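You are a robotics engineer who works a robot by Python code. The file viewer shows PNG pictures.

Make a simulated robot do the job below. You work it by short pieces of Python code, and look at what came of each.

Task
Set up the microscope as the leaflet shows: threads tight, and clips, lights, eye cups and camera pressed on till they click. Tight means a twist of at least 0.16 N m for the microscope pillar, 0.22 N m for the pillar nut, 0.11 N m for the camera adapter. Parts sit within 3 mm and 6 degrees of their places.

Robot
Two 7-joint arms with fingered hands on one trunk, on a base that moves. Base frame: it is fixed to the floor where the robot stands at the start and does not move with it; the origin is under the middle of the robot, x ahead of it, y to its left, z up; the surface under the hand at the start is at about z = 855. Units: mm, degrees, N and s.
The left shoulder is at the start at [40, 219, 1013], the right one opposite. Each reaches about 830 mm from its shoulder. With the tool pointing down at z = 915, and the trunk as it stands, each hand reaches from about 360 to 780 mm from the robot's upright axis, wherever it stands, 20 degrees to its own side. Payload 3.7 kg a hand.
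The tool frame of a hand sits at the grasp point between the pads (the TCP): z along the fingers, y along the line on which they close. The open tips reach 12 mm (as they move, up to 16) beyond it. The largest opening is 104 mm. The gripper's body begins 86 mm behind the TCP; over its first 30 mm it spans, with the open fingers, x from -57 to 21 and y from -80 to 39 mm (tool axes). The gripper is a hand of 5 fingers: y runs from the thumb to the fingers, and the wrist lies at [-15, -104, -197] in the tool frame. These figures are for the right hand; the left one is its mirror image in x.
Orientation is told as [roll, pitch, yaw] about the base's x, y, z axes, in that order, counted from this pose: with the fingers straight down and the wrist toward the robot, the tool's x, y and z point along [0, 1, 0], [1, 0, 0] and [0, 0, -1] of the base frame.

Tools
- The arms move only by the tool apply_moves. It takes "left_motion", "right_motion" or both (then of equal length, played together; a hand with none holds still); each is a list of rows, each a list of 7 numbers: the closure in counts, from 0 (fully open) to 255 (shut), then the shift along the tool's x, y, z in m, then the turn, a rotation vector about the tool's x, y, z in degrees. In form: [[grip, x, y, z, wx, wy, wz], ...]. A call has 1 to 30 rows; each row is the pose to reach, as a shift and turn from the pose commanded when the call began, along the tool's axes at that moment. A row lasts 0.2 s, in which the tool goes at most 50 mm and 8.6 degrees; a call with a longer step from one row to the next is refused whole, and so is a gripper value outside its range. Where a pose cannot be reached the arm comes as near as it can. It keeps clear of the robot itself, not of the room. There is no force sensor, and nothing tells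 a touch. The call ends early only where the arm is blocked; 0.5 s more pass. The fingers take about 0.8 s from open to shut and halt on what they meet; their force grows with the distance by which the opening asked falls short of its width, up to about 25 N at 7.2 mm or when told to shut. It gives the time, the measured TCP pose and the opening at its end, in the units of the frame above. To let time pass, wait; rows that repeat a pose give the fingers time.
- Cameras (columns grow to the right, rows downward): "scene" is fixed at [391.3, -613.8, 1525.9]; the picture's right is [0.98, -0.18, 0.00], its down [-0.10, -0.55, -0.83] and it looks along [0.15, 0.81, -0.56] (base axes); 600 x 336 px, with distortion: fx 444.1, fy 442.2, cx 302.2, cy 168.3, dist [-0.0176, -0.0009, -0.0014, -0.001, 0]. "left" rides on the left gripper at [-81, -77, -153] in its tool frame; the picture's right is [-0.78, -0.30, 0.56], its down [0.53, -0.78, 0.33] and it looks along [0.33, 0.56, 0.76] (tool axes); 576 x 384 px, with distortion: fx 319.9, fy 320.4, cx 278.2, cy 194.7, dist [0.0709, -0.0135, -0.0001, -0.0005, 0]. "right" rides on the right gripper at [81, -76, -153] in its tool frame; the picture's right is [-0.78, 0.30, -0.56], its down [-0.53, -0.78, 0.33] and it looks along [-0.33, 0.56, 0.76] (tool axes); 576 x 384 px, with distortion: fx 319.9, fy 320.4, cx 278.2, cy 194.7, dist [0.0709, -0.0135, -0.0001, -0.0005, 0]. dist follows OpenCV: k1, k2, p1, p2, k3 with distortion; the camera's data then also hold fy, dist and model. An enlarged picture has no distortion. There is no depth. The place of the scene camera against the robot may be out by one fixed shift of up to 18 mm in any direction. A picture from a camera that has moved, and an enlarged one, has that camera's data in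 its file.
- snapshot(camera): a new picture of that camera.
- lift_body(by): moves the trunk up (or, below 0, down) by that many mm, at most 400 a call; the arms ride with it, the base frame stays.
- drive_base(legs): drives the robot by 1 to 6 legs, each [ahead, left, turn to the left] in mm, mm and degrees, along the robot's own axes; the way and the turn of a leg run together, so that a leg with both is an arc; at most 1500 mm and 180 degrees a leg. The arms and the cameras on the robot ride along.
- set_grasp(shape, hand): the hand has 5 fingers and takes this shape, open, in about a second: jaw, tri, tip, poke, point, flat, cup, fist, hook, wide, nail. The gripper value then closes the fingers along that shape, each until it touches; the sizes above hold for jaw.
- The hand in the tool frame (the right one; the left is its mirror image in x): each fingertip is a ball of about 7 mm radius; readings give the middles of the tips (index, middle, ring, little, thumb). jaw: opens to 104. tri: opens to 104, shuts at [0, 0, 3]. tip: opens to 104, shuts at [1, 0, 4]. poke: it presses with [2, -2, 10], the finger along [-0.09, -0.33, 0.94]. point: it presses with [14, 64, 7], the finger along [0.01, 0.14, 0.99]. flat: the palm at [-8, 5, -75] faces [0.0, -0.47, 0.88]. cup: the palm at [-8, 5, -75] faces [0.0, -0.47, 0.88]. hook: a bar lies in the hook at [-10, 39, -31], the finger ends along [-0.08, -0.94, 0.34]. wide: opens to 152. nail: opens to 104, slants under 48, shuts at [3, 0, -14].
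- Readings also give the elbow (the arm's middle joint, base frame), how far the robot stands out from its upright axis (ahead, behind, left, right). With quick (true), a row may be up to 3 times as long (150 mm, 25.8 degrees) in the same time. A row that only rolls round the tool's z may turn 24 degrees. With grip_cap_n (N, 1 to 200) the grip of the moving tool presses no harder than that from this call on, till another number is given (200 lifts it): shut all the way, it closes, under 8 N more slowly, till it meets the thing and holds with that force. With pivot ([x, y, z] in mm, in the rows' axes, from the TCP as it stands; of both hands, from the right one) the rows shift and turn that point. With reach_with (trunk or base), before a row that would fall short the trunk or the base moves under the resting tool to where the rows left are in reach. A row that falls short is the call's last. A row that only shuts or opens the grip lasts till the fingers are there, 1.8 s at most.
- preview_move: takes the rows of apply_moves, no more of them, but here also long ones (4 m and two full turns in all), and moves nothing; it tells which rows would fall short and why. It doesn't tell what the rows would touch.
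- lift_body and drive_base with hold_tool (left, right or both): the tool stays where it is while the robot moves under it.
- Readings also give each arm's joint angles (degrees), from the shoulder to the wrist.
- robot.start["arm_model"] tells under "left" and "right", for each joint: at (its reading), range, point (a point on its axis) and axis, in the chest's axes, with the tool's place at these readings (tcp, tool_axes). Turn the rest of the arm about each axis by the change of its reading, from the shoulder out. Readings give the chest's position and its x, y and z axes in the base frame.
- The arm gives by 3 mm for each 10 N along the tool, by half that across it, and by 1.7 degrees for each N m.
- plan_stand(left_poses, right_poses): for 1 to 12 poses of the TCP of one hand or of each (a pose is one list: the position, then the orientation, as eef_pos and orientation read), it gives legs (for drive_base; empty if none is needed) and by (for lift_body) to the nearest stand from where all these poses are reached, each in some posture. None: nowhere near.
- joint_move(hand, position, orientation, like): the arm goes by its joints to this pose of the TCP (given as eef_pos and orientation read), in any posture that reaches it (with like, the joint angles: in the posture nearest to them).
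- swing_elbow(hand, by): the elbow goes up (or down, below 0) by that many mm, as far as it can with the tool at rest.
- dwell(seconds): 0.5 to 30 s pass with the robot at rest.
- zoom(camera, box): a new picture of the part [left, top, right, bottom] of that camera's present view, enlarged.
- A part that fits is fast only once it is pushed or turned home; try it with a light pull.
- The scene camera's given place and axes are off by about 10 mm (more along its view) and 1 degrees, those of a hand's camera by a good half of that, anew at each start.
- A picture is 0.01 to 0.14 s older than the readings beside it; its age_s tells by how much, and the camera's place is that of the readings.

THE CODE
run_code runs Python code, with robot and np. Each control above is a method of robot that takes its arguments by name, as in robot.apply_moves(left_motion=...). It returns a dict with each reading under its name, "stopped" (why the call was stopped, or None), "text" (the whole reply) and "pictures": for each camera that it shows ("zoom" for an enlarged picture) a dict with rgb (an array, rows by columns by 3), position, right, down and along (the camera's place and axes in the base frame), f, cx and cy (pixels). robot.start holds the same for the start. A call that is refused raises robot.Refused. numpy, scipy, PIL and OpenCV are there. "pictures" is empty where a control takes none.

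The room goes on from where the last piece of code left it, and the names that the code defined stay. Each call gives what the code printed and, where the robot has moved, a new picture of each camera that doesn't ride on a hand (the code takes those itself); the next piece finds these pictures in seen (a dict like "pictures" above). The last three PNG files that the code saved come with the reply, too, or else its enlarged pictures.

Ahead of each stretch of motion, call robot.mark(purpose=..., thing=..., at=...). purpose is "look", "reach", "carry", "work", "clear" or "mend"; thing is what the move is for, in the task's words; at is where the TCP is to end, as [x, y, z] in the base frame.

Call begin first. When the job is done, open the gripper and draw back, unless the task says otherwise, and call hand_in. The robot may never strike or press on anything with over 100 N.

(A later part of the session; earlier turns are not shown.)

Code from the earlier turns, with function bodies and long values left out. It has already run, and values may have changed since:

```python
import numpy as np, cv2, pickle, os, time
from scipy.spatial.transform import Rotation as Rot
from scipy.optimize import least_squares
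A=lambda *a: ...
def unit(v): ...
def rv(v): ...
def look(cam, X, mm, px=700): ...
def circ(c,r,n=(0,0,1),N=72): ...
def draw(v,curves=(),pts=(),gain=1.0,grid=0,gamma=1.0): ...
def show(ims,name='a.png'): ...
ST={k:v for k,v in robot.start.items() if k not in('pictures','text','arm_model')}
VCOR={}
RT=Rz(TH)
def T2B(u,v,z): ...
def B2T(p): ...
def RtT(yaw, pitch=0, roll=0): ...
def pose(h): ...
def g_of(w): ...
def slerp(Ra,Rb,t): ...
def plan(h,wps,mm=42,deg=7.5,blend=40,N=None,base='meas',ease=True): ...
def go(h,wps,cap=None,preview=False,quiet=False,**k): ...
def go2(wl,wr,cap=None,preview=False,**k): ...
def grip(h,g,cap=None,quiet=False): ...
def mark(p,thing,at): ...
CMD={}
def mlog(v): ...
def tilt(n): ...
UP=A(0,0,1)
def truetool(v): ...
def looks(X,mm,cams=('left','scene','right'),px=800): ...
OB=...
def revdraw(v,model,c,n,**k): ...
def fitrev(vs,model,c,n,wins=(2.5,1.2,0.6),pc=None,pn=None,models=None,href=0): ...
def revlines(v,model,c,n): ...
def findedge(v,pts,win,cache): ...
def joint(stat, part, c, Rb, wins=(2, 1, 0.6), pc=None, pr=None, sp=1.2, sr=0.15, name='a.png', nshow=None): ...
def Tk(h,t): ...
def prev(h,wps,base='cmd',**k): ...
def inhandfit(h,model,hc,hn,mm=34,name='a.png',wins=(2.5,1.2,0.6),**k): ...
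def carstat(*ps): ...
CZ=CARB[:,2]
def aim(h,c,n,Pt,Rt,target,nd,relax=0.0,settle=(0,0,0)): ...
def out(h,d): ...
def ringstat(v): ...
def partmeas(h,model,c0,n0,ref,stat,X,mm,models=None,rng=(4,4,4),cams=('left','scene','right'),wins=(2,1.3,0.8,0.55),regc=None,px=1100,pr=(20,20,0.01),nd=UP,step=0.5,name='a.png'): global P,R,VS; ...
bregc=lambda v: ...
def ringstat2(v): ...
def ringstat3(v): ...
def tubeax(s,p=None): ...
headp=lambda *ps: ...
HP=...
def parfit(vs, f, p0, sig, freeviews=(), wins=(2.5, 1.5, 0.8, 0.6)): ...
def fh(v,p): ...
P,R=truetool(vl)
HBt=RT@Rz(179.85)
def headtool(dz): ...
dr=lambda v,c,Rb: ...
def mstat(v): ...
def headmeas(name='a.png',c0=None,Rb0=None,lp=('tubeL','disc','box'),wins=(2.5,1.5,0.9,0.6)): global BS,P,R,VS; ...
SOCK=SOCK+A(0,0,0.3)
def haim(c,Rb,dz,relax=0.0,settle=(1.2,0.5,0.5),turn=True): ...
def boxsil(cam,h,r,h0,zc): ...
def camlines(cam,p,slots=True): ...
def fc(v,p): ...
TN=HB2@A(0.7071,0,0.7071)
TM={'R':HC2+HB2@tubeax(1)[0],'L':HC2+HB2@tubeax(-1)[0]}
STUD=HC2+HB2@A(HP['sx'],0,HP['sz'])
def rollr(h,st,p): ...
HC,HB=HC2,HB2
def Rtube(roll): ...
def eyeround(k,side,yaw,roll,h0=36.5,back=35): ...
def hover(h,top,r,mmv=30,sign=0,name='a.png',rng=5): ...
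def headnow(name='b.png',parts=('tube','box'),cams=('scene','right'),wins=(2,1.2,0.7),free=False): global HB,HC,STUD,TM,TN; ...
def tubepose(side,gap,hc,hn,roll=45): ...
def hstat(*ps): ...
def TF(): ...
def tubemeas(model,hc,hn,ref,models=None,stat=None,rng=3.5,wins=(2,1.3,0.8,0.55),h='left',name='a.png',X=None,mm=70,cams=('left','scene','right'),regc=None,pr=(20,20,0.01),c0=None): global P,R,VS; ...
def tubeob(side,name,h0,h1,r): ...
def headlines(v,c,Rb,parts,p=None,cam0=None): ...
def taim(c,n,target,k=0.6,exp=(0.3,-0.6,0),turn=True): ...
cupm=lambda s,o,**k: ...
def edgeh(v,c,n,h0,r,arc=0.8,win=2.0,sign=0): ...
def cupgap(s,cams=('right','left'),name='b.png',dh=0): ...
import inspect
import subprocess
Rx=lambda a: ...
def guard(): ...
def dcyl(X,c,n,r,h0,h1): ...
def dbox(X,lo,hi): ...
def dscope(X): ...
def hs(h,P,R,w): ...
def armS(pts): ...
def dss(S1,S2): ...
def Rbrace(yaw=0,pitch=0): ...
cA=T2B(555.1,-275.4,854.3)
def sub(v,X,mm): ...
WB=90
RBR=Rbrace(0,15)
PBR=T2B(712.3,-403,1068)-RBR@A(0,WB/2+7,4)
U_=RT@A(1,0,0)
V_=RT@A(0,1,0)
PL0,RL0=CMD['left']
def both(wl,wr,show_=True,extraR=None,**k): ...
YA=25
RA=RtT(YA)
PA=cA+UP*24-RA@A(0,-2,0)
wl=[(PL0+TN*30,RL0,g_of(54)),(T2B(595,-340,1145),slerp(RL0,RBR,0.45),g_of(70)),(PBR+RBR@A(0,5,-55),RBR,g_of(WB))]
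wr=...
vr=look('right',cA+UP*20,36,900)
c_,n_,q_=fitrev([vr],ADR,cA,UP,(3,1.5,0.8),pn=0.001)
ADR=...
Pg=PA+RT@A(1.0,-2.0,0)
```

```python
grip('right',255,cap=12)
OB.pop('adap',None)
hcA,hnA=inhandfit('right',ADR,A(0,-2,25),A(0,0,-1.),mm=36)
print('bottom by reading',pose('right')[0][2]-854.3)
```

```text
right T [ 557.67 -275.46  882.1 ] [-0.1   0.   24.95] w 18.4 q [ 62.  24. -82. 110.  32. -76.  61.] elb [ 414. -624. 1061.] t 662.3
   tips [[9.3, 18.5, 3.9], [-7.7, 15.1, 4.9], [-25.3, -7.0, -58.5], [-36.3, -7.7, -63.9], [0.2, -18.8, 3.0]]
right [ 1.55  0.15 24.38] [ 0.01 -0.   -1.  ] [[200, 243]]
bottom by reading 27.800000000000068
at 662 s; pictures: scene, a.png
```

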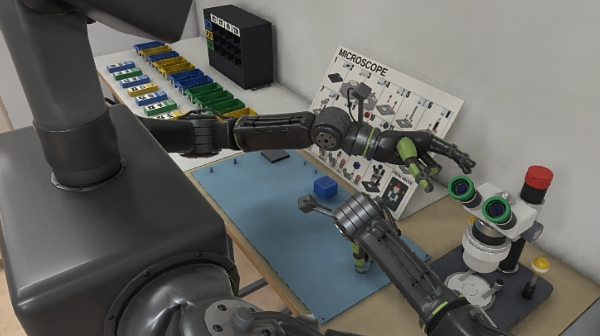

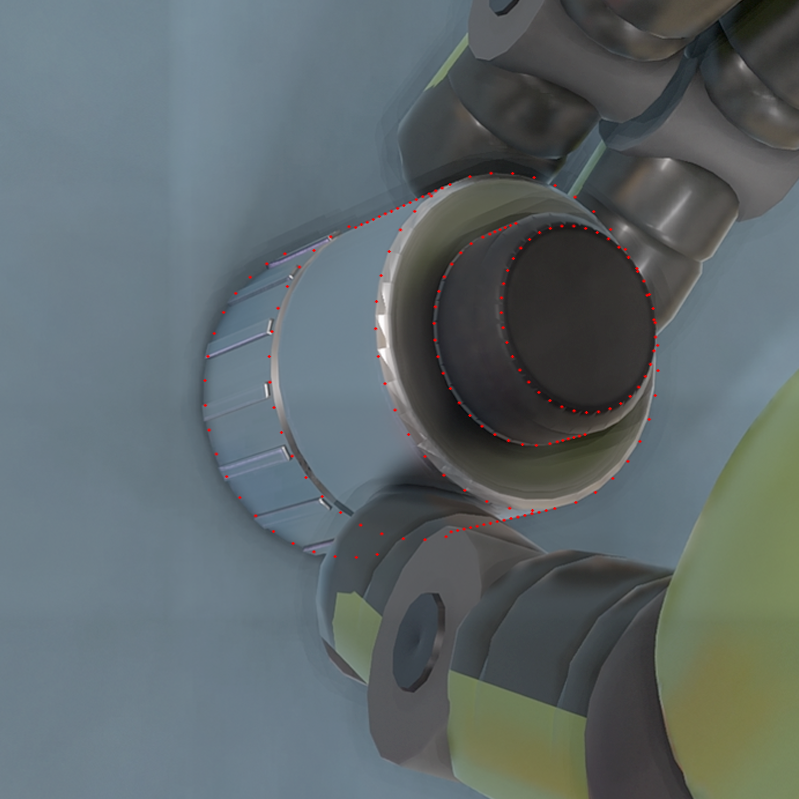

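```python
hcA=A(0.8,1.2,26.3); YS=75
print(B2T(STUD))
PS=STUD+UP*7-RtT(YS)@hcA
PR0,RR0=CMD['right']; PL0,RL0=CMD['left']
wr=[(PR0+UP*45+RT@A(-6,-10,0),RR0),(T2B(485,-400,1010),RtT(35)),(T2B(495,-450,1165),RtT(52)),(T2B(570,-448,1200),RtT(62)),(PS+UP*52-U_*18,RtT(72)),(PS+UP*15,RtT(YS)),(PS,RtT(YS))]
wl=[(PBR+U_*5,RBR,g_of(WB))]
exA=np.array([[0.8,1.2,13,16],[0.8,1.2,0,14.]])
both(wl,wr,extraR=exA); print(prev('right',wr))
```

```text
[ 683.19 -442.3  1100.52]
16 rows; 48 [((2.0, 0, 31), 'r:table'), ((3.2, 47, 5), 'l:box'), ((8.8, 47, 0), 'l:colL'), ((9.3, 47, 0), 'l:tubeL'), ((18.1, 47, 8), 'l:knobL'), ((19.8, 47, 31), 'r:box'), ((23.5, 47, 8), 'l:carB'), ((36.2, 8, 0, 19), 'hands')]
16 every row is in reach
at 662 s; pictures: scene
```

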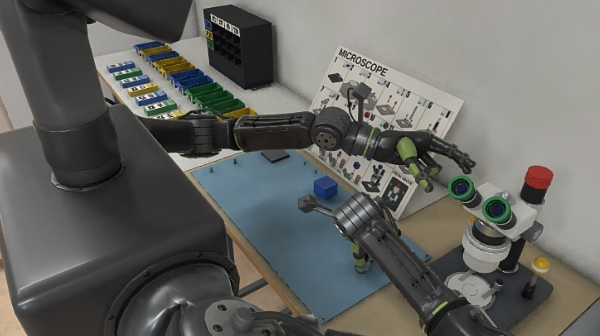

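```python
vl=look('left',T2B(690,-420,1070),95,1300)
stt=hstat('box','disc','stud','baseL','bandL','bandR')
print(type(stt))
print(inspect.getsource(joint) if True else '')
show([draw(vl,stt(vl),gamma=0.7)],'a.png')
```

```text
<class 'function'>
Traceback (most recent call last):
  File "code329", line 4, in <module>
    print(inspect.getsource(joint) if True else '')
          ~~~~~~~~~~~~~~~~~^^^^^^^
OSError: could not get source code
at 662 s; pictures: 5982_zoom.png, 5983_zoom.png, 5984_zoom.png
```

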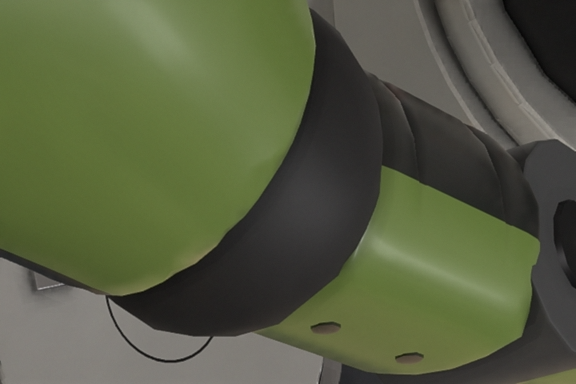

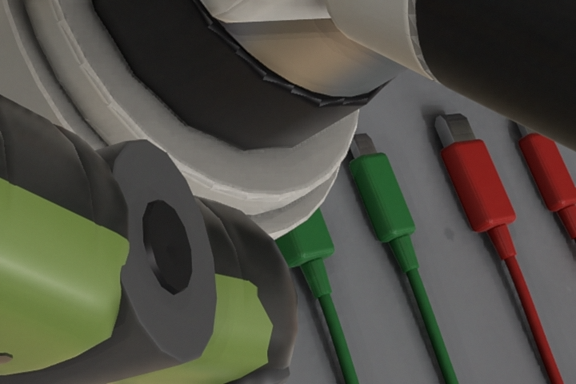

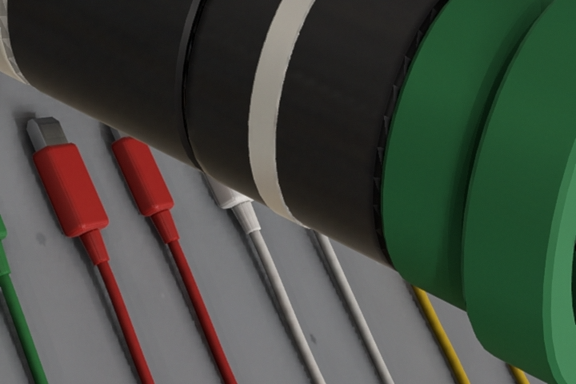

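```python
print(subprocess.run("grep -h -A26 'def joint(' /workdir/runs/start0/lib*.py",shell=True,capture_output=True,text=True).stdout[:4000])
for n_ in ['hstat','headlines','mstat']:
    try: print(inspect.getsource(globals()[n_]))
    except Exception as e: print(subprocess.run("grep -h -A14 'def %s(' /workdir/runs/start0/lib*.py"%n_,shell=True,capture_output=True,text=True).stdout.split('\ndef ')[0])
show([draw(vl,stt(vl),gamma=0.7)],'a.png')
```

```text
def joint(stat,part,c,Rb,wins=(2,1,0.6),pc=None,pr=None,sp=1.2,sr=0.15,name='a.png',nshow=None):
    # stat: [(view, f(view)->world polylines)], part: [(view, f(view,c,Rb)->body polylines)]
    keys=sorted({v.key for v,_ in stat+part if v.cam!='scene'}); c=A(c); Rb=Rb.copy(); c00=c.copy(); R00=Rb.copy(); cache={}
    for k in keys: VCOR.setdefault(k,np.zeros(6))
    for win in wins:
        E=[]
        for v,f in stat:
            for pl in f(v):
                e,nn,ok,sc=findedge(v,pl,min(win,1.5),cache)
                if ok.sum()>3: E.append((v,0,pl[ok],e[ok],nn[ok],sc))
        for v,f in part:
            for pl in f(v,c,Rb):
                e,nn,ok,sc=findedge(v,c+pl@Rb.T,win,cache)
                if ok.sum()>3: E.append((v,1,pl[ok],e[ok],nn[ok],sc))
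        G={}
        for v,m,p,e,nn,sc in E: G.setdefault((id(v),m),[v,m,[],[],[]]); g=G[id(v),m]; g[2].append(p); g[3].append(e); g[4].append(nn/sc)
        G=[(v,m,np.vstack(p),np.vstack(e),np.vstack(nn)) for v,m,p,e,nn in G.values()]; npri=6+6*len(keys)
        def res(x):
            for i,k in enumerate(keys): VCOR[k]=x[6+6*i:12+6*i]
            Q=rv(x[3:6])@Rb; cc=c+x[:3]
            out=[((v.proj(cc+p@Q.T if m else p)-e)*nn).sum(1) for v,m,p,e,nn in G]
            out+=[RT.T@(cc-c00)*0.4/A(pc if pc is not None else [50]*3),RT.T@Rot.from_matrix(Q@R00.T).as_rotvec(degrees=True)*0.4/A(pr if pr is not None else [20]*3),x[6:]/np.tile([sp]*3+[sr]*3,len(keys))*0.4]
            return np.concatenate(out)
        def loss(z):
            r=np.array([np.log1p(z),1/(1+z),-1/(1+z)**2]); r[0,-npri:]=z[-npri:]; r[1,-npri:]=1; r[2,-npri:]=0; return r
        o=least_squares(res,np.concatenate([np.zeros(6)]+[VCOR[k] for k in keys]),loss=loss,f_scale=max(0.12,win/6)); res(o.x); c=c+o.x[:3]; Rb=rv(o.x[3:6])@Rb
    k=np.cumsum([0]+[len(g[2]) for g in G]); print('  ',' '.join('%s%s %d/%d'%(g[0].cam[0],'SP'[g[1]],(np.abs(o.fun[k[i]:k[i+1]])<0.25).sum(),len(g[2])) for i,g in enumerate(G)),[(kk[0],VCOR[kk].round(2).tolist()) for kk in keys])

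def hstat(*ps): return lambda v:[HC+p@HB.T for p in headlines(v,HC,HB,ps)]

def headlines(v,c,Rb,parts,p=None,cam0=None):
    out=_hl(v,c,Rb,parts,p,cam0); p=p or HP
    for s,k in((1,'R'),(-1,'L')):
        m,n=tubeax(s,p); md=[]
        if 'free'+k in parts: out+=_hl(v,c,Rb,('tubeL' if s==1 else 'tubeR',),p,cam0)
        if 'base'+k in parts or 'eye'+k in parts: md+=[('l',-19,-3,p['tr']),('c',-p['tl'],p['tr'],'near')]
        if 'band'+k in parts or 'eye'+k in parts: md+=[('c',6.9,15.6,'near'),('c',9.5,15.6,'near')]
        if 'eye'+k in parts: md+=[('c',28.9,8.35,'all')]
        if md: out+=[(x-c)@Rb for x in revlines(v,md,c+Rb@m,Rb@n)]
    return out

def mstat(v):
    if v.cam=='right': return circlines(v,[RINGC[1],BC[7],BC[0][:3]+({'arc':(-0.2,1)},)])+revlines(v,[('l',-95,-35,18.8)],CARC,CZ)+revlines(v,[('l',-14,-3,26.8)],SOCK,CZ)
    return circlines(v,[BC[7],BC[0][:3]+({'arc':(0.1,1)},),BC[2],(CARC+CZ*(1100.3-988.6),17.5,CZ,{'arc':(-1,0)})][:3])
at 662 s; pictures: a.png
```

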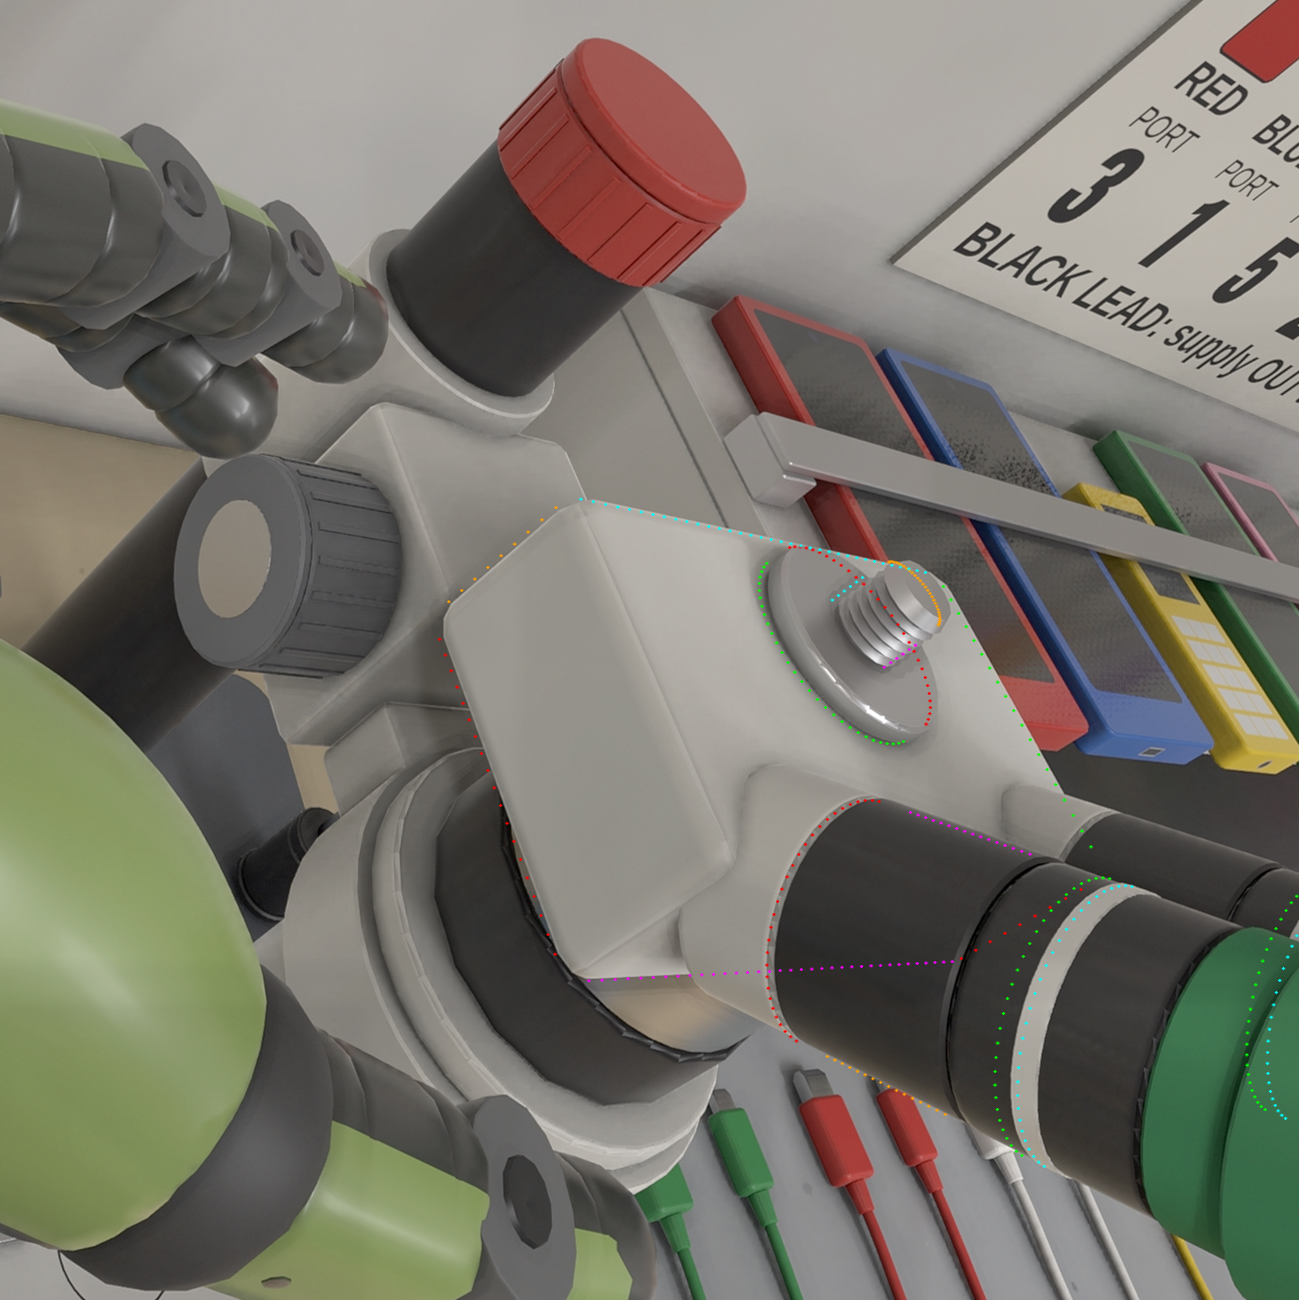

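```python
ims=[]
for cam,s in(('left','L'),('left','R'),('scene','L'),('scene','R')):
    v=look(cam,TM[s]+TN*3,24,700); ims.append(draw(v,gamma=0.5))
    if (cam,s)!=('left','R'):
        hb=edgeh(v,TM[s],TN,7,15.6,sign=1,win=3,arc=0.8); h2=edgeh(v,TM[s],TN,10.5,15.6,sign=-1,win=3,arc=0.8); ht=edgeh(v,TM[s],TN,-23.1,15.25,sign=-1,win=3,arc=0.8) if False else 0
        print(cam,s,[round(float(np.median(hb[i:i+9])),2) for i in(0,8,16,24,32)],[round(float(np.median(h2[i:i+9])),2) for i in(0,8,16,24,32)])
show(ims,'a.png')
```

```text
left L [8.8, 8.77, 8.74, 8.71, 8.71] [11.82, 11.79, 11.76, 11.73, 11.76]
scene L [6.01, 6.31, 6.52, 6.79, 6.94] [9.75, 9.99, 10.14, 10.41, 10.71]
scene R [5.5, 6.28, 6.82, 7.39, 8.05] [9.54, 10.05, 10.68, 11.16, 11.94]
at 662 s; pictures: none, as the robot has not moved
```

```python
show(ims,'m.png')
```

```text
at 662 s; pictures: none, as the robot has not moved
```

```python
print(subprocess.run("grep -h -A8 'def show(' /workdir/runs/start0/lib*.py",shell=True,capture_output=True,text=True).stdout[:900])
print([type(i) for i in ims],[np.shape(i) for i in ims])
import os; print(os.getcwd(),[f for f in os.listdir('.') if f.endswith('png')][:20])
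```

```text
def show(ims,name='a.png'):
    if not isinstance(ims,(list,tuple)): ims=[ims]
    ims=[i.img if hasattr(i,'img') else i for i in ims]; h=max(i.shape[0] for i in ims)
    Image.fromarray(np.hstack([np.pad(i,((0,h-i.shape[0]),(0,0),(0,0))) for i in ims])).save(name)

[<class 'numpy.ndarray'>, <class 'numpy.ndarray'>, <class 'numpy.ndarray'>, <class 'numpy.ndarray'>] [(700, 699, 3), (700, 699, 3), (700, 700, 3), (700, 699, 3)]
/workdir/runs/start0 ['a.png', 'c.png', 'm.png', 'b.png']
at 662 s; pictures: none, as the robot has not moved
```

View /workdir/runs/start0/m.png

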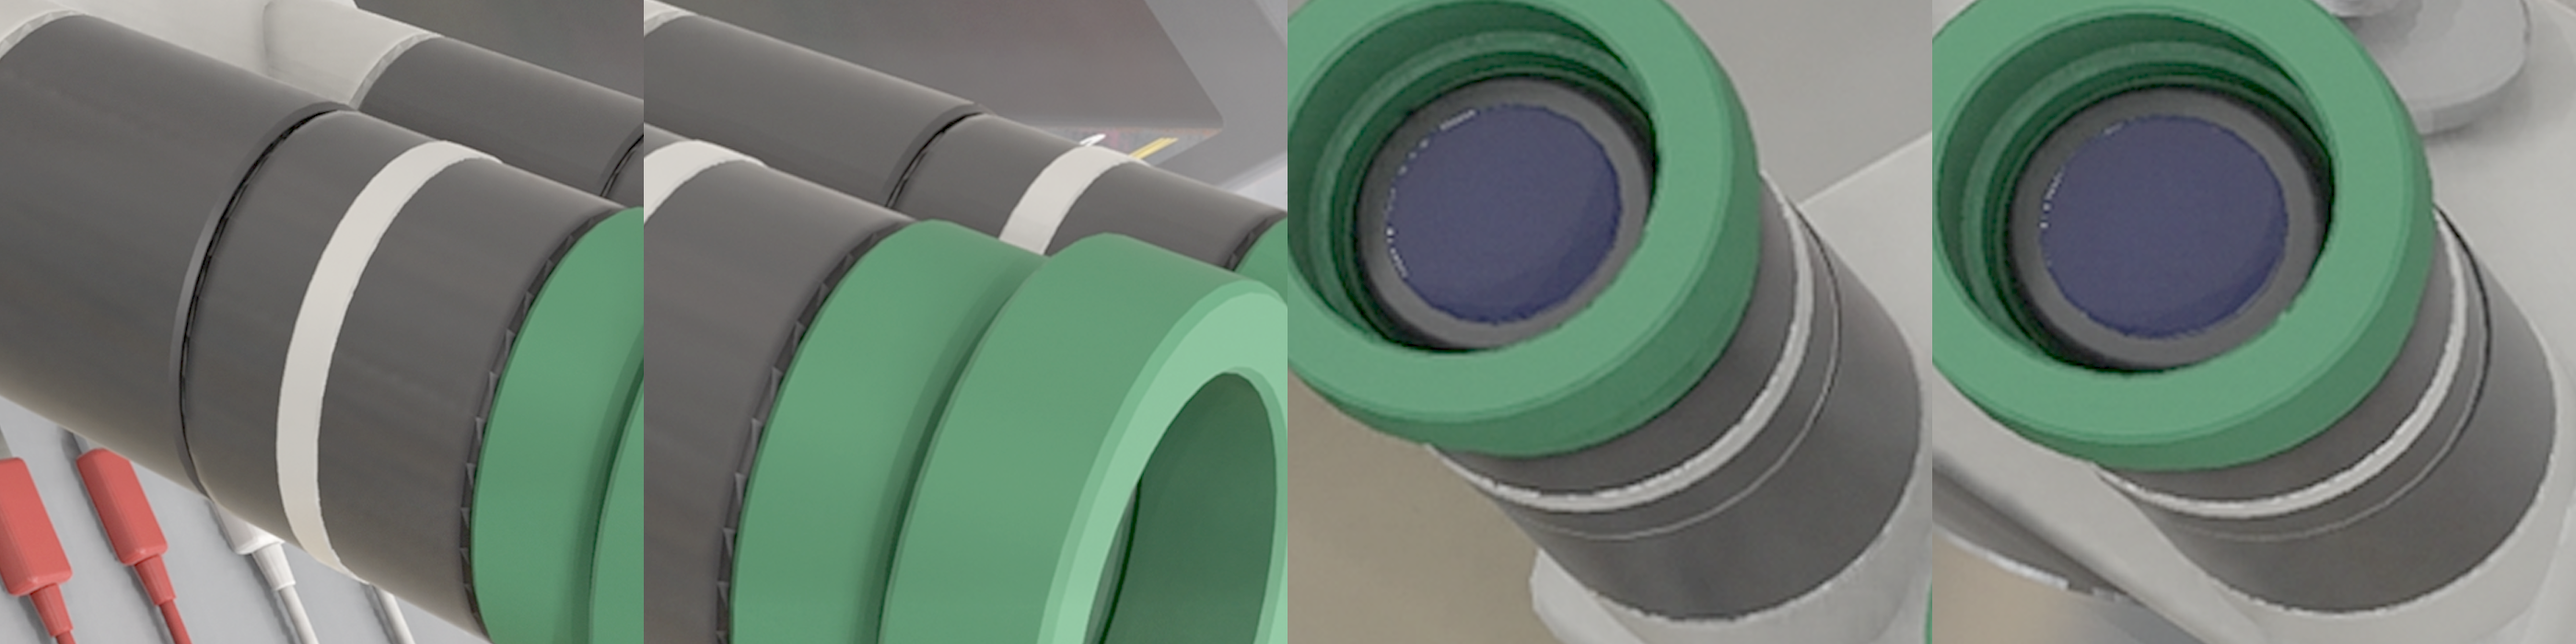

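```python
mark('carry','camera adapter',PS)
go2(wl,wr,base='cmd')
VS=looks(STUD+UP*8,50,('left','scene','right'),900)
Pm,Rm=pose('right'); c0=Pm+Rm@hcA
stt=hstat('box','disc','stud')
show([draw(v,stt(v)+revlines(v,ADR,c0,-Rm[:,2]),gamma=0.7) for v in VS],'a.png')
```

```text
left T [ 665.3  -397.38 1068.7 ] [-75.    -0.2    0.15] w 91.1 q [ 54.  23. -58.  97.  42. -30.  96.] elb [ 401.   35. 1034.] t 666.6
   off from aim (table axes) [ 0.    1.75 -0.34] [ 0.   -0.2   0.15]
right T [ 684.15 -444.02 1132.7 ] [-0.1  -0.3  74.95] w 19.8 q [ 89.  32. -58.  66. 100. -89. -39.] elb [ 429. -665. 1201.] t 666.6
   off from aim (table axes) [ 0.49 -0.35 -1.12] [ 0.26 -0.17 -0.05]
at 667 s; pictures: scene
```

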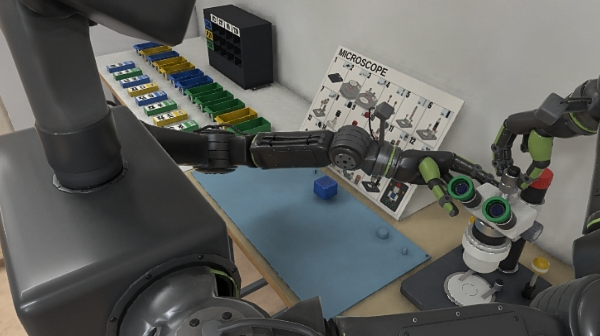

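View /workdir/runs/start0/a.png

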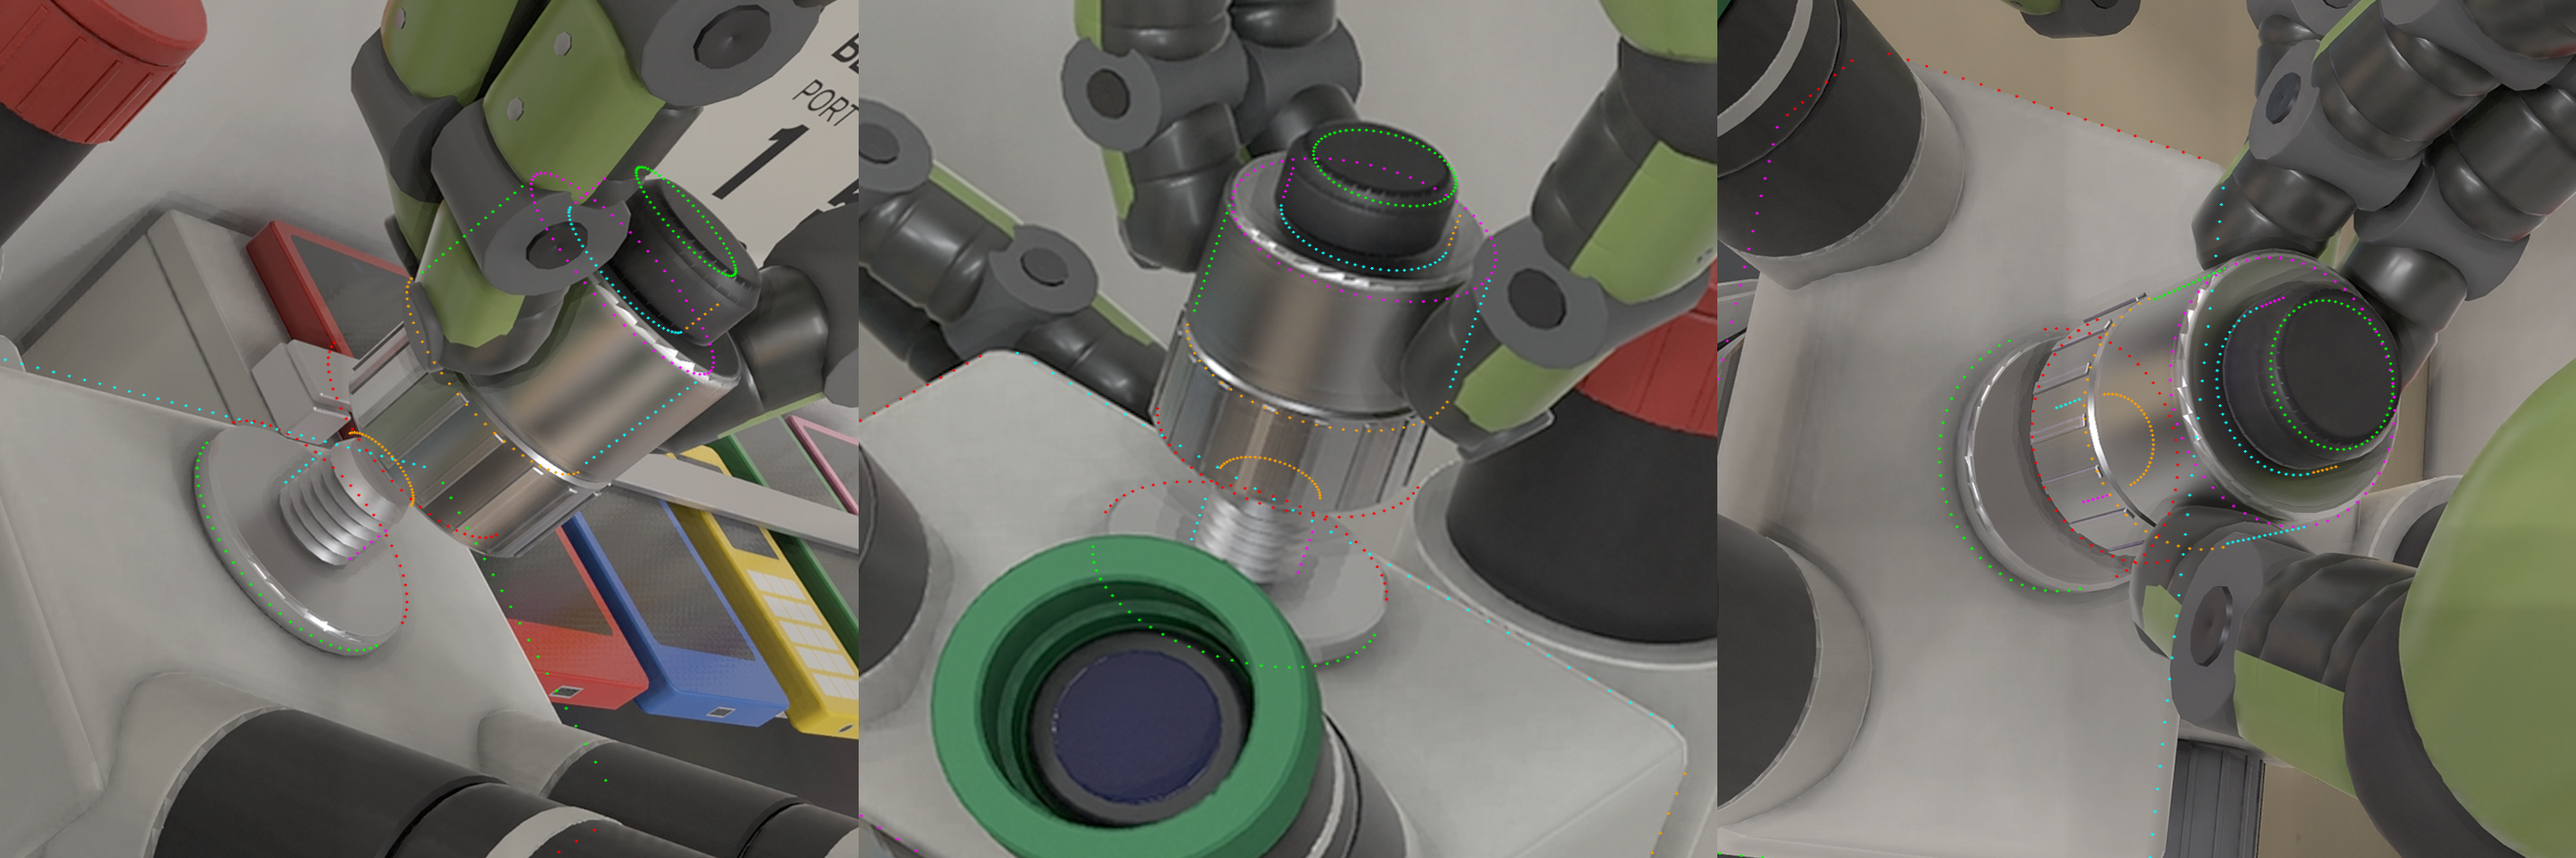

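```python
HZ=HB[:,2]; print('head axis tilt',tilt(HZ),'pillar',tilt(CZ))
def astat(v):
    ps={'left':('box','disc','stud','baseL'),'right':('box','disc','baseL','baseR'),'scene':('box','disc')}[v.cam]
    return hstat(*ps)(v)
ADM={'left':[('c',39.3,7.5,'all'),('c',30.8,14,'near'),('c',12.8,14.3,'near'),('c',0.5,14.5,'near'),('l',14,29,14),('l',32,36,8.9)],
     'scene':[('c',39.3,7.5,'all'),('c',31.4,8.9,'near'),('c',30.8,14,'near'),('c',12.8,14.3,'near'),('c',0.5,14.5,'near'),('l',14,29,14),('l',32,36,8.9)]}
def admeas(rng=(3,3,2),pr=(20,20,0.01),c0=None,**k):
    Pm,Rm=pose('right')
    return partmeas('right',ADR,Pm+Rm@hcA if c0 is None else c0,Rm@hnA,STUD,astat,STUD+UP*4,58,models=ADM,rng=rng,pr=pr,nd=HZ,px=1100,**k)
c,n=admeas()
```

```text
head axis tilt [0.48 0.05] pillar [0.08 0.05]
   lS 128/185 rS 187/242 lP 111/158 sP 135/206 rP 190/239 [('left', [0.56, -0.7, -0.66, 0.01, -0.02, -0.04]), ('right', [-1.32, 0.33, -0.66, 0.21, -0.12, 0.01])]
part [-2.85 -0.46  8.33] tilt [ 0.37 -0.18] in hand [ 1.94  0.48 24.36] [-0.02  0.   -1.  ] give [-1.61 -0.14 -0.61] [ 0.49 -0.35 -1.12]
at 667 s; pictures: a.png
```

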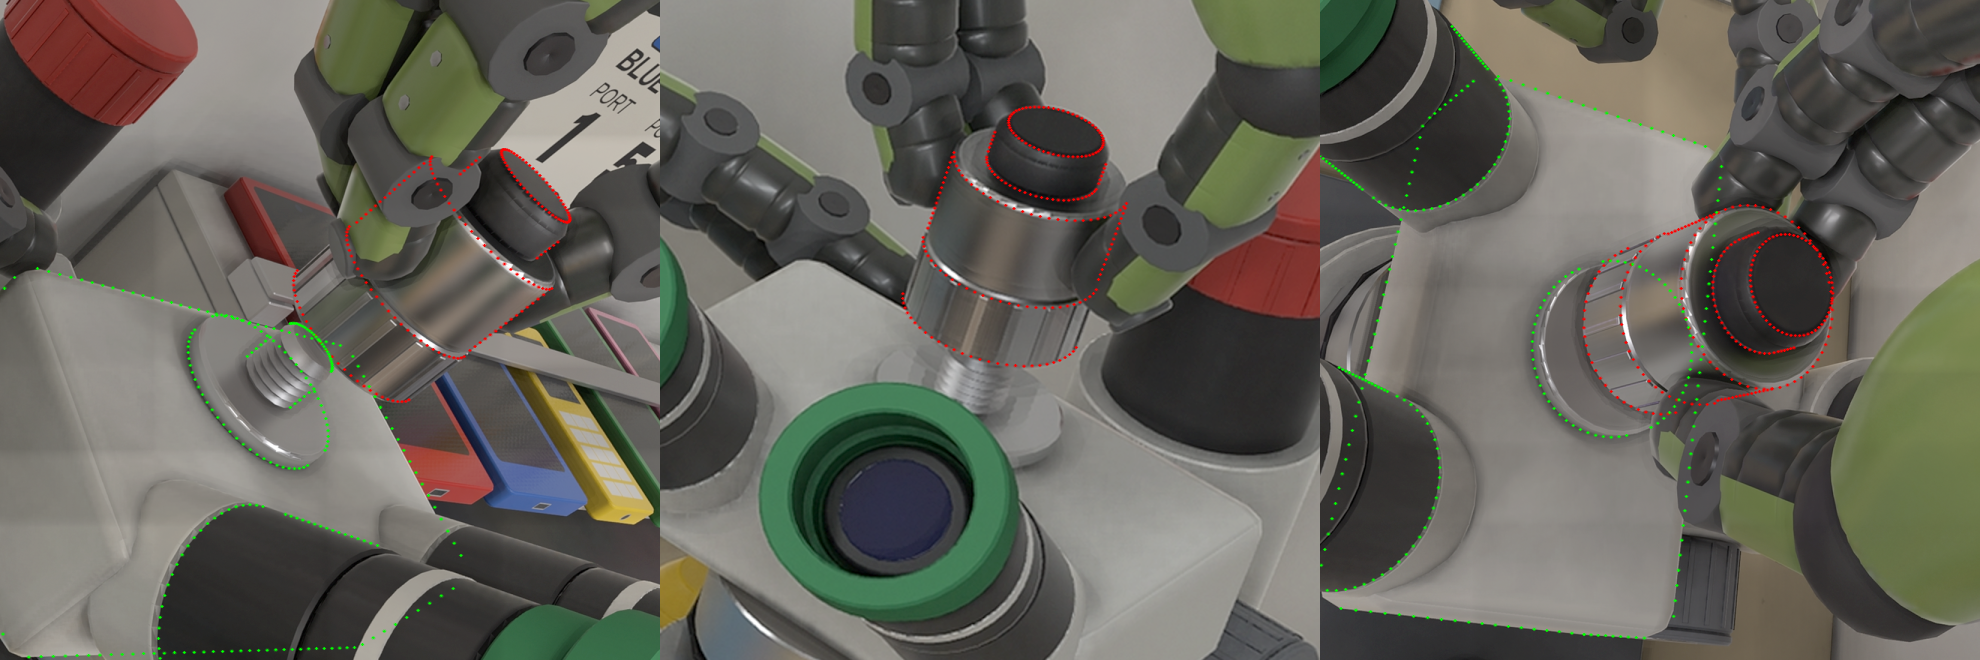

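View /workdir/runs/start0/a.png

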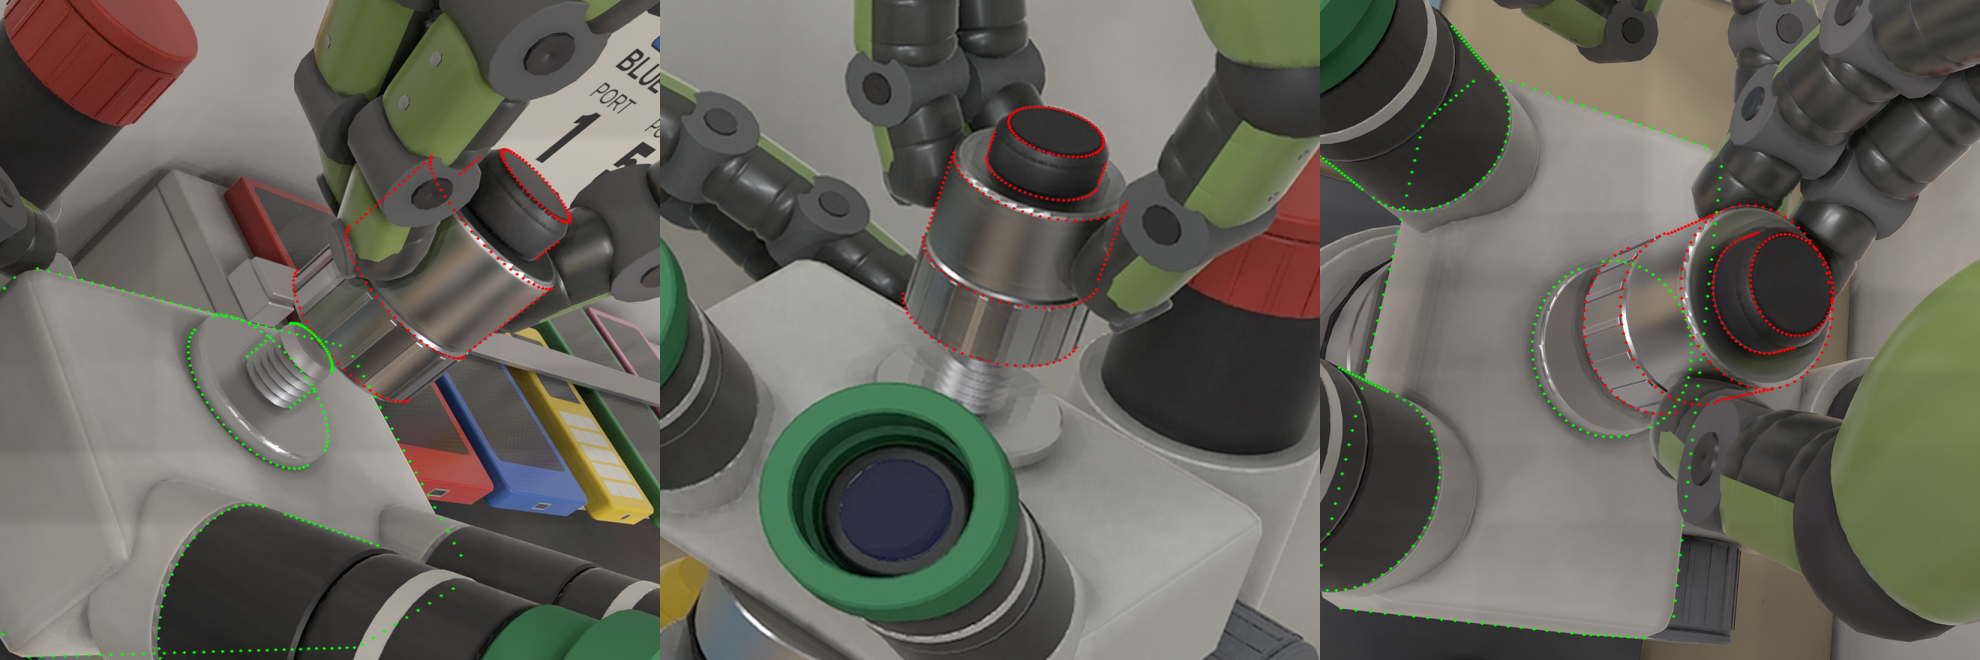

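```python
def bracegap(v=None,name='b.png'):
    v=v or [x for x in VS if x.cam=='left'][0]; Pl,Rl=truetool(v); tp=Pl+A(ST['left_fingertips'])@Rl.T
    loc=(tp-HC)@HB; print('tips in head frame',loc[[0,1,4]].round(1).tolist(),'gap to back',(-loc[:2,0]-HP['hx']-7).round(1),'give',B2T(Pl-CMD['left'][0]),B2T(pose('left')[0]-CMD['left'][0]))
    if name:
        vs=[look(k,tp[0],30,700) for k in('left','scene','right')]; show([draw(x,hstat('box')(x)+[circ(t,7,unit(x.pose()[0]-t)) for t in tp[:2]],gamma=0.6) for x in vs],name)
bracegap()
```

```text
tips in head frame [[-41.6, -38.4, 25.6], [-41.3, -43.5, 8.1], [63.2, -41.5, 16.2]] gap to back [5.6 5.3] give [0.49 1.41 0.38] [ 0.    1.75 -0.34]
at 667 s; pictures: none, as the robot has not moved
```

View /workdir/runs/start0/b.png

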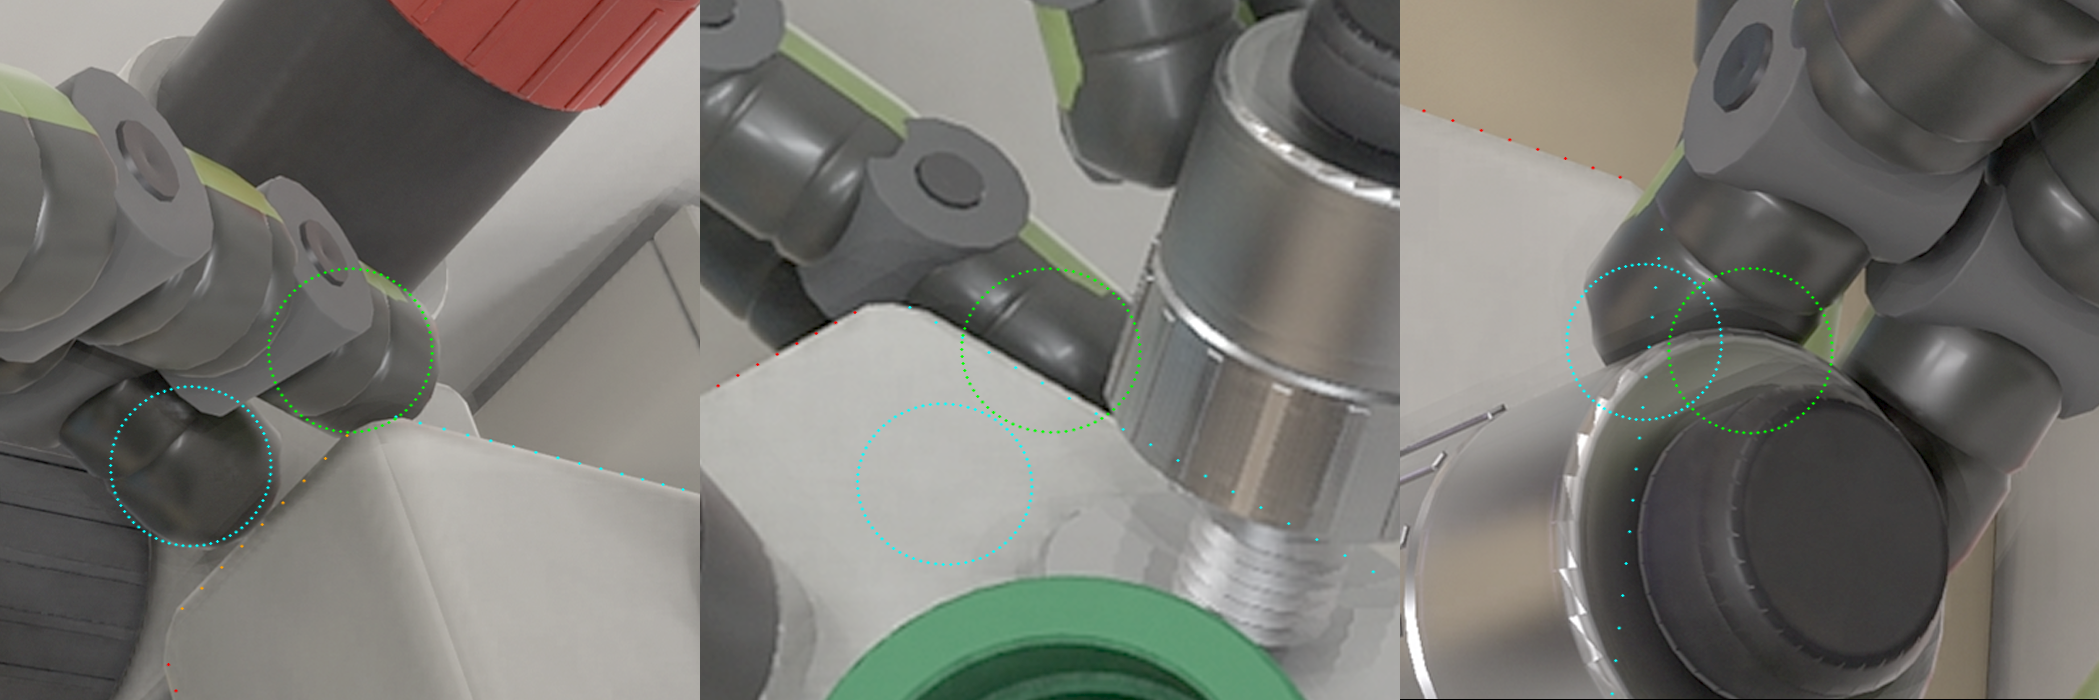

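```python
hcA=R.T@(c-P); hnA=R.T@n
w=aim('right',c,n,P,R,STUD+HZ*2.0,n)
print(B2T(w[0]-CMD['right'][0]))
PL0,RL0=CMD['left']
mark('carry','camera adapter',w[0])
go2([(PL0-U_*4.2-V_*2.2,RL0,g_of(WB))],[(w[0]+UP*3,w[1]),w],base='cmd',mm=3,blend=2)
c,n=admeas(rng=(2,2,2)); bracegap(name=None)
```

```text
[ 2.87  0.46 -6.33]
left T [ 660.72 -399.67 1069.7 ] [-75.    -0.2    0.15] w 91.1 q [ 54.  22. -58.  98.  41. -31.  97.] elb [ 401.   32. 1033.] t 668.6
   off from aim (table axes) [-0.38  1.67  0.66] [ 0.   -0.2   0.15]
right T [ 686.71 -442.78 1128.  ] [-0.1  -0.3  74.95] w 19.8 q [ 88.  31. -58.  65. 100. -89. -39.] elb [ 430. -660. 1201.] t 668.6
   off from aim (table axes) [0.18 0.43 0.51] [ 0.26 -0.17 -0.05]
   lS 111/168 rS 186/243 lP 78/142 sP 122/205 rP 180/240 [('left', [-0.63, -0.64, 0.7, 0.09, -0.02, 0.11]), ('right', [-1.21, 0.7, -0.97, 0.12, -0.13, -0.03])]
part [ 1.02 -0.88  3.13] tilt [ 0.51 -0.02] in hand [ 1.78  0.52 24.68] [-0.02  0.01 -1.  ] give [-0.75 -1.02  0.84] [0.18 0.43 0.51]
tips in head frame [[-38.3, -35.5, 25.5], [-38.0, -40.6, 8.1], [66.5, -38.8, 16.1]] gap to back [2.3 2. ] give [1.39 0.82 0.32] [-0.38  1.67  0.66]
at 669 s; pictures: scene, a.png
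```

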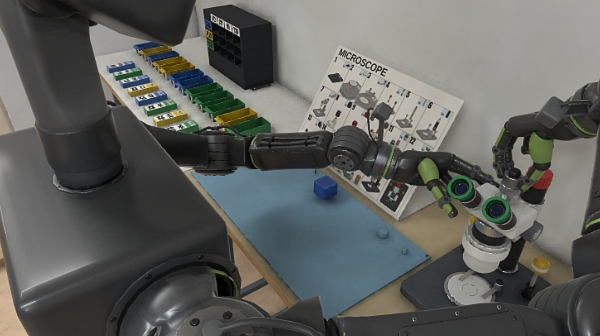

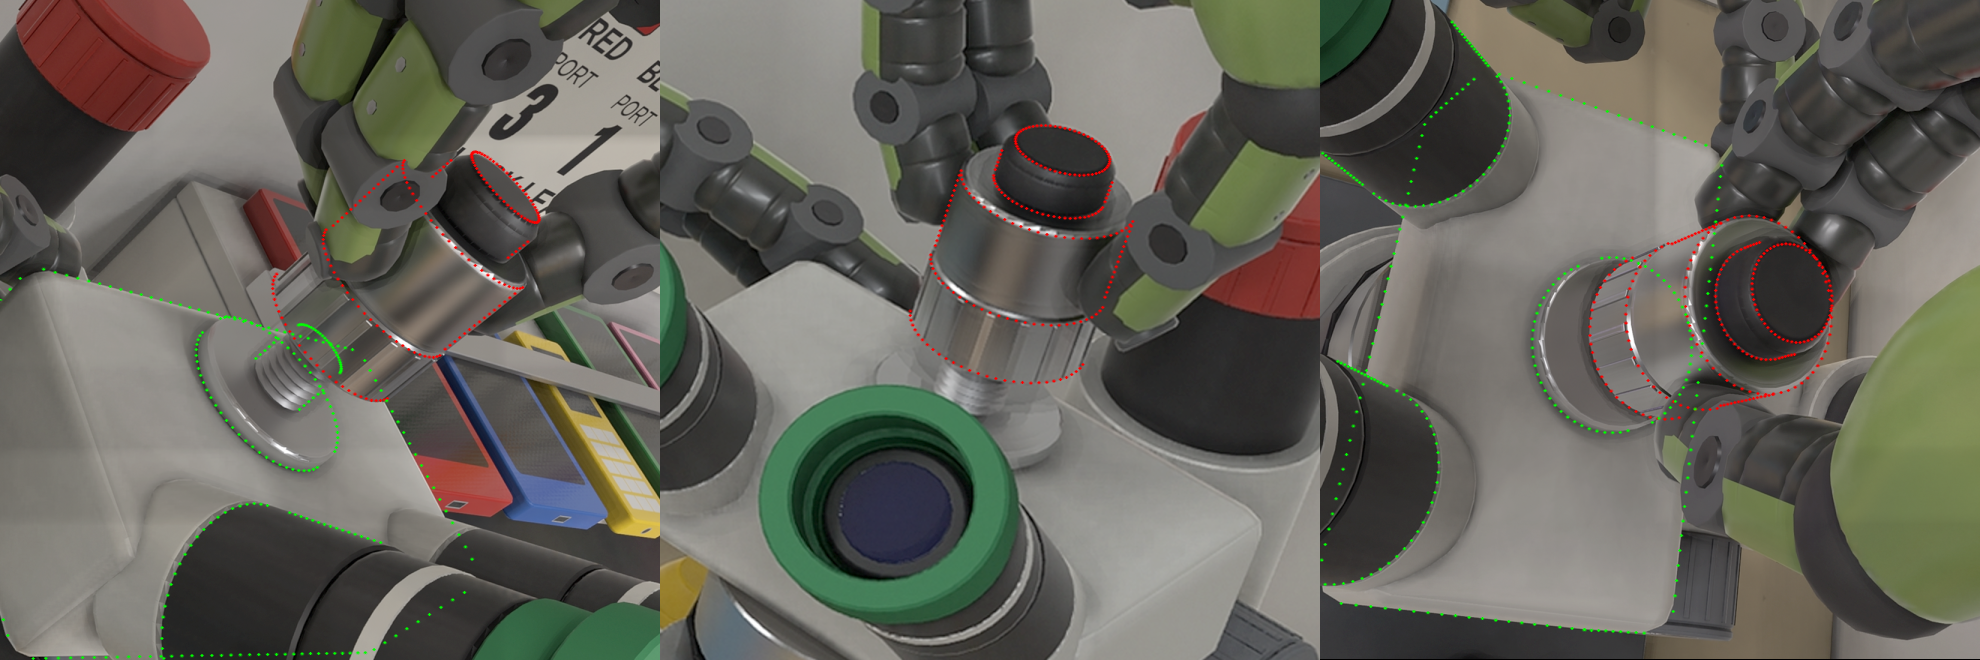

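```python
HPS={'left':('box','disc','baseL'),'right':('box','disc','baseL','baseR'),'scene':('box','disc','baseL','baseR')}
def astat(v): return hstat(*HPS[v.cam])(v)
def sethead(HC_,HB_):
    global HC,HB,TN,TM,STUD,HZ
    HC,HB=HC_,HB_; TN=HB@A(0.7071,0,0.7071); TM={'R':HC+HB@tubeax(1)[0],'L':HC+HB@tubeax(-1)[0]}; STUD=HC+HB@A(HP['sx'],0,HP['sz']); HZ=HB[:,2]
def dual(vs,c,n,model=ADR,models=ADM,wins=(1.5,1.0,0.6),name='a.png',hp=(0.6,0.6,0.6),hr=(0.4,0.4,10),pr=20):
    # head pose, revolved part pose and hand-camera corrections together
    H0,B0=HC.copy(),HB.copy(); Hc,Hb=HC.copy(),HB.copy(); c=A(c); n=unit(n); n00=n.copy(); keys=[v.key for v in vs if v.cam!='scene']; cache={}; o_=A(HP['px'],0,0); md=lambda v:models.get(v.cam,model)
    for k in keys: VCOR.setdefault(k,np.zeros(6))
    for win in wins:
        G=[]
        for v in vs:
            for m,pls in((0,[Hc+p@Hb.T for p in headlines(v,Hc,Hb,HPS[v.cam])]),(1,revlines(v,md(v),c,n) if md(v) else [])):
                E=[(pl,)+tuple(findedge(v,pl,win,cache)) for pl in pls]; E=[(pl[ok],e[ok],nn[ok]/sc) for pl,e,nn,ok,sc in E if ok.sum()>3]
                if E: G.append((v,m)+tuple(np.vstack(x) for x in zip(*E)))
        sp=Hc+Hb@o_; npri=12+6*len(keys)
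        def res(x):
            for i,k in enumerate(keys): VCOR[k]=x[12+6*i:18+6*i]
            Q=[rv(x[3:6]),rv(x[9:12])]; C=[sp,c]; T=[x[:3],x[6:9]]
            out=[((v.proj(C[m]+T[m]+(p-C[m])@Q[m].T)-e)*nn).sum(1) for v,m,p,e,nn in G]
            out+=[RT.T@(sp+x[:3]-H0-B0@o_)*0.4/A(hp),RT.T@Rot.from_matrix(Q[0]@Hb@B0.T).as_rotvec(degrees=True)*0.4/A(hr),x[6:9]*0.01,np.degrees(np.cross(n00,Q[1]@n))*0.4/pr+n*(x[9:12]@n)*40,x[12:]/np.tile([2.]*3+[.15]*3,len(keys))*0.4]
            return np.concatenate(out)
        def loss(z):
            r=np.array([np.log1p(z),1/(1+z),-1/(1+z)**2]); r[0,-npri:]=z[-npri:]; r[1,-npri:]=1; r[2,-npri:]=0; return r
        o=least_squares(res,np.concatenate([np.zeros(12)]+[VCOR[k] for k in keys]),loss=loss,f_scale=max(0.12,win/6),max_nfev=15); res(o.x); x=o.x
        Hb=rv(x[3:6])@Hb; Hc=sp+x[:3]-Hb@o_; c=c+x[6:9]; n=rv(x[9:12])@n
    k=np.cumsum([0]+[len(g[2]) for g in G]); print('  ',' '.join('%s%s %d/%d'%(g[0].cam[0],'HP'[g[1]],(np.abs(o.fun[k[i]:k[i+1]])<0.25).sum(),len(g[2])) for i,g in enumerate(G)))
    sethead(Hc,Hb)
    print('head: spigot',B2T(HC+HB@o_-SOCK),'turn',Rot.from_matrix(RT.T@HB@HBt.T@RT).as_rotvec(degrees=True),'| part from stud top',B2T(c-STUD-HZ*((c-STUD)@HZ))[:2],round((c-STUD)@HZ,2),'tilt',tilt(n)-tilt(HZ))
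    if name: show([cv2.resize(draw(v,[np.vstack(astat(v))]+([np.vstack(revlines(v,md(v),c,n))] if md(v) else []),gamma=0.7),(760,760),interpolation=cv2.INTER_AREA) for v in vs],name)
    return c,n
HSAVE=(HC.copy(),HB.copy())
c,n=dual(VS,c,n)
P,R=truetool(VS[2]); print('in hand',R.T@(c-P),'give',B2T(P-CMD['right'][0])); bracegap(name=None)
```

```text
lH 108/149 lP 101/151 sH 122/186 sP 123/199 rH 176/241 rP 171/236
head: spigot [-0.24 -0.57  0.93] turn [-0.07  0.32 -0.  ] | part from stud top [ 0.8  -0.89] 3.36 tilt [ 0.39 -0.06]
in hand [ 1.96  0.42 24.26] give [-0.76 -1.11  0.65]
tips in head frame [[-37.8, -36.6, 26.0], [-37.3, -41.7, 8.5], [67.1, -39.8, 16.9]] gap to back [1.8 1.4] give [0.96 1.66 0.87] [-0.38  1.67  0.66]
at 669 s; pictures: none, as the robot has not moved
```

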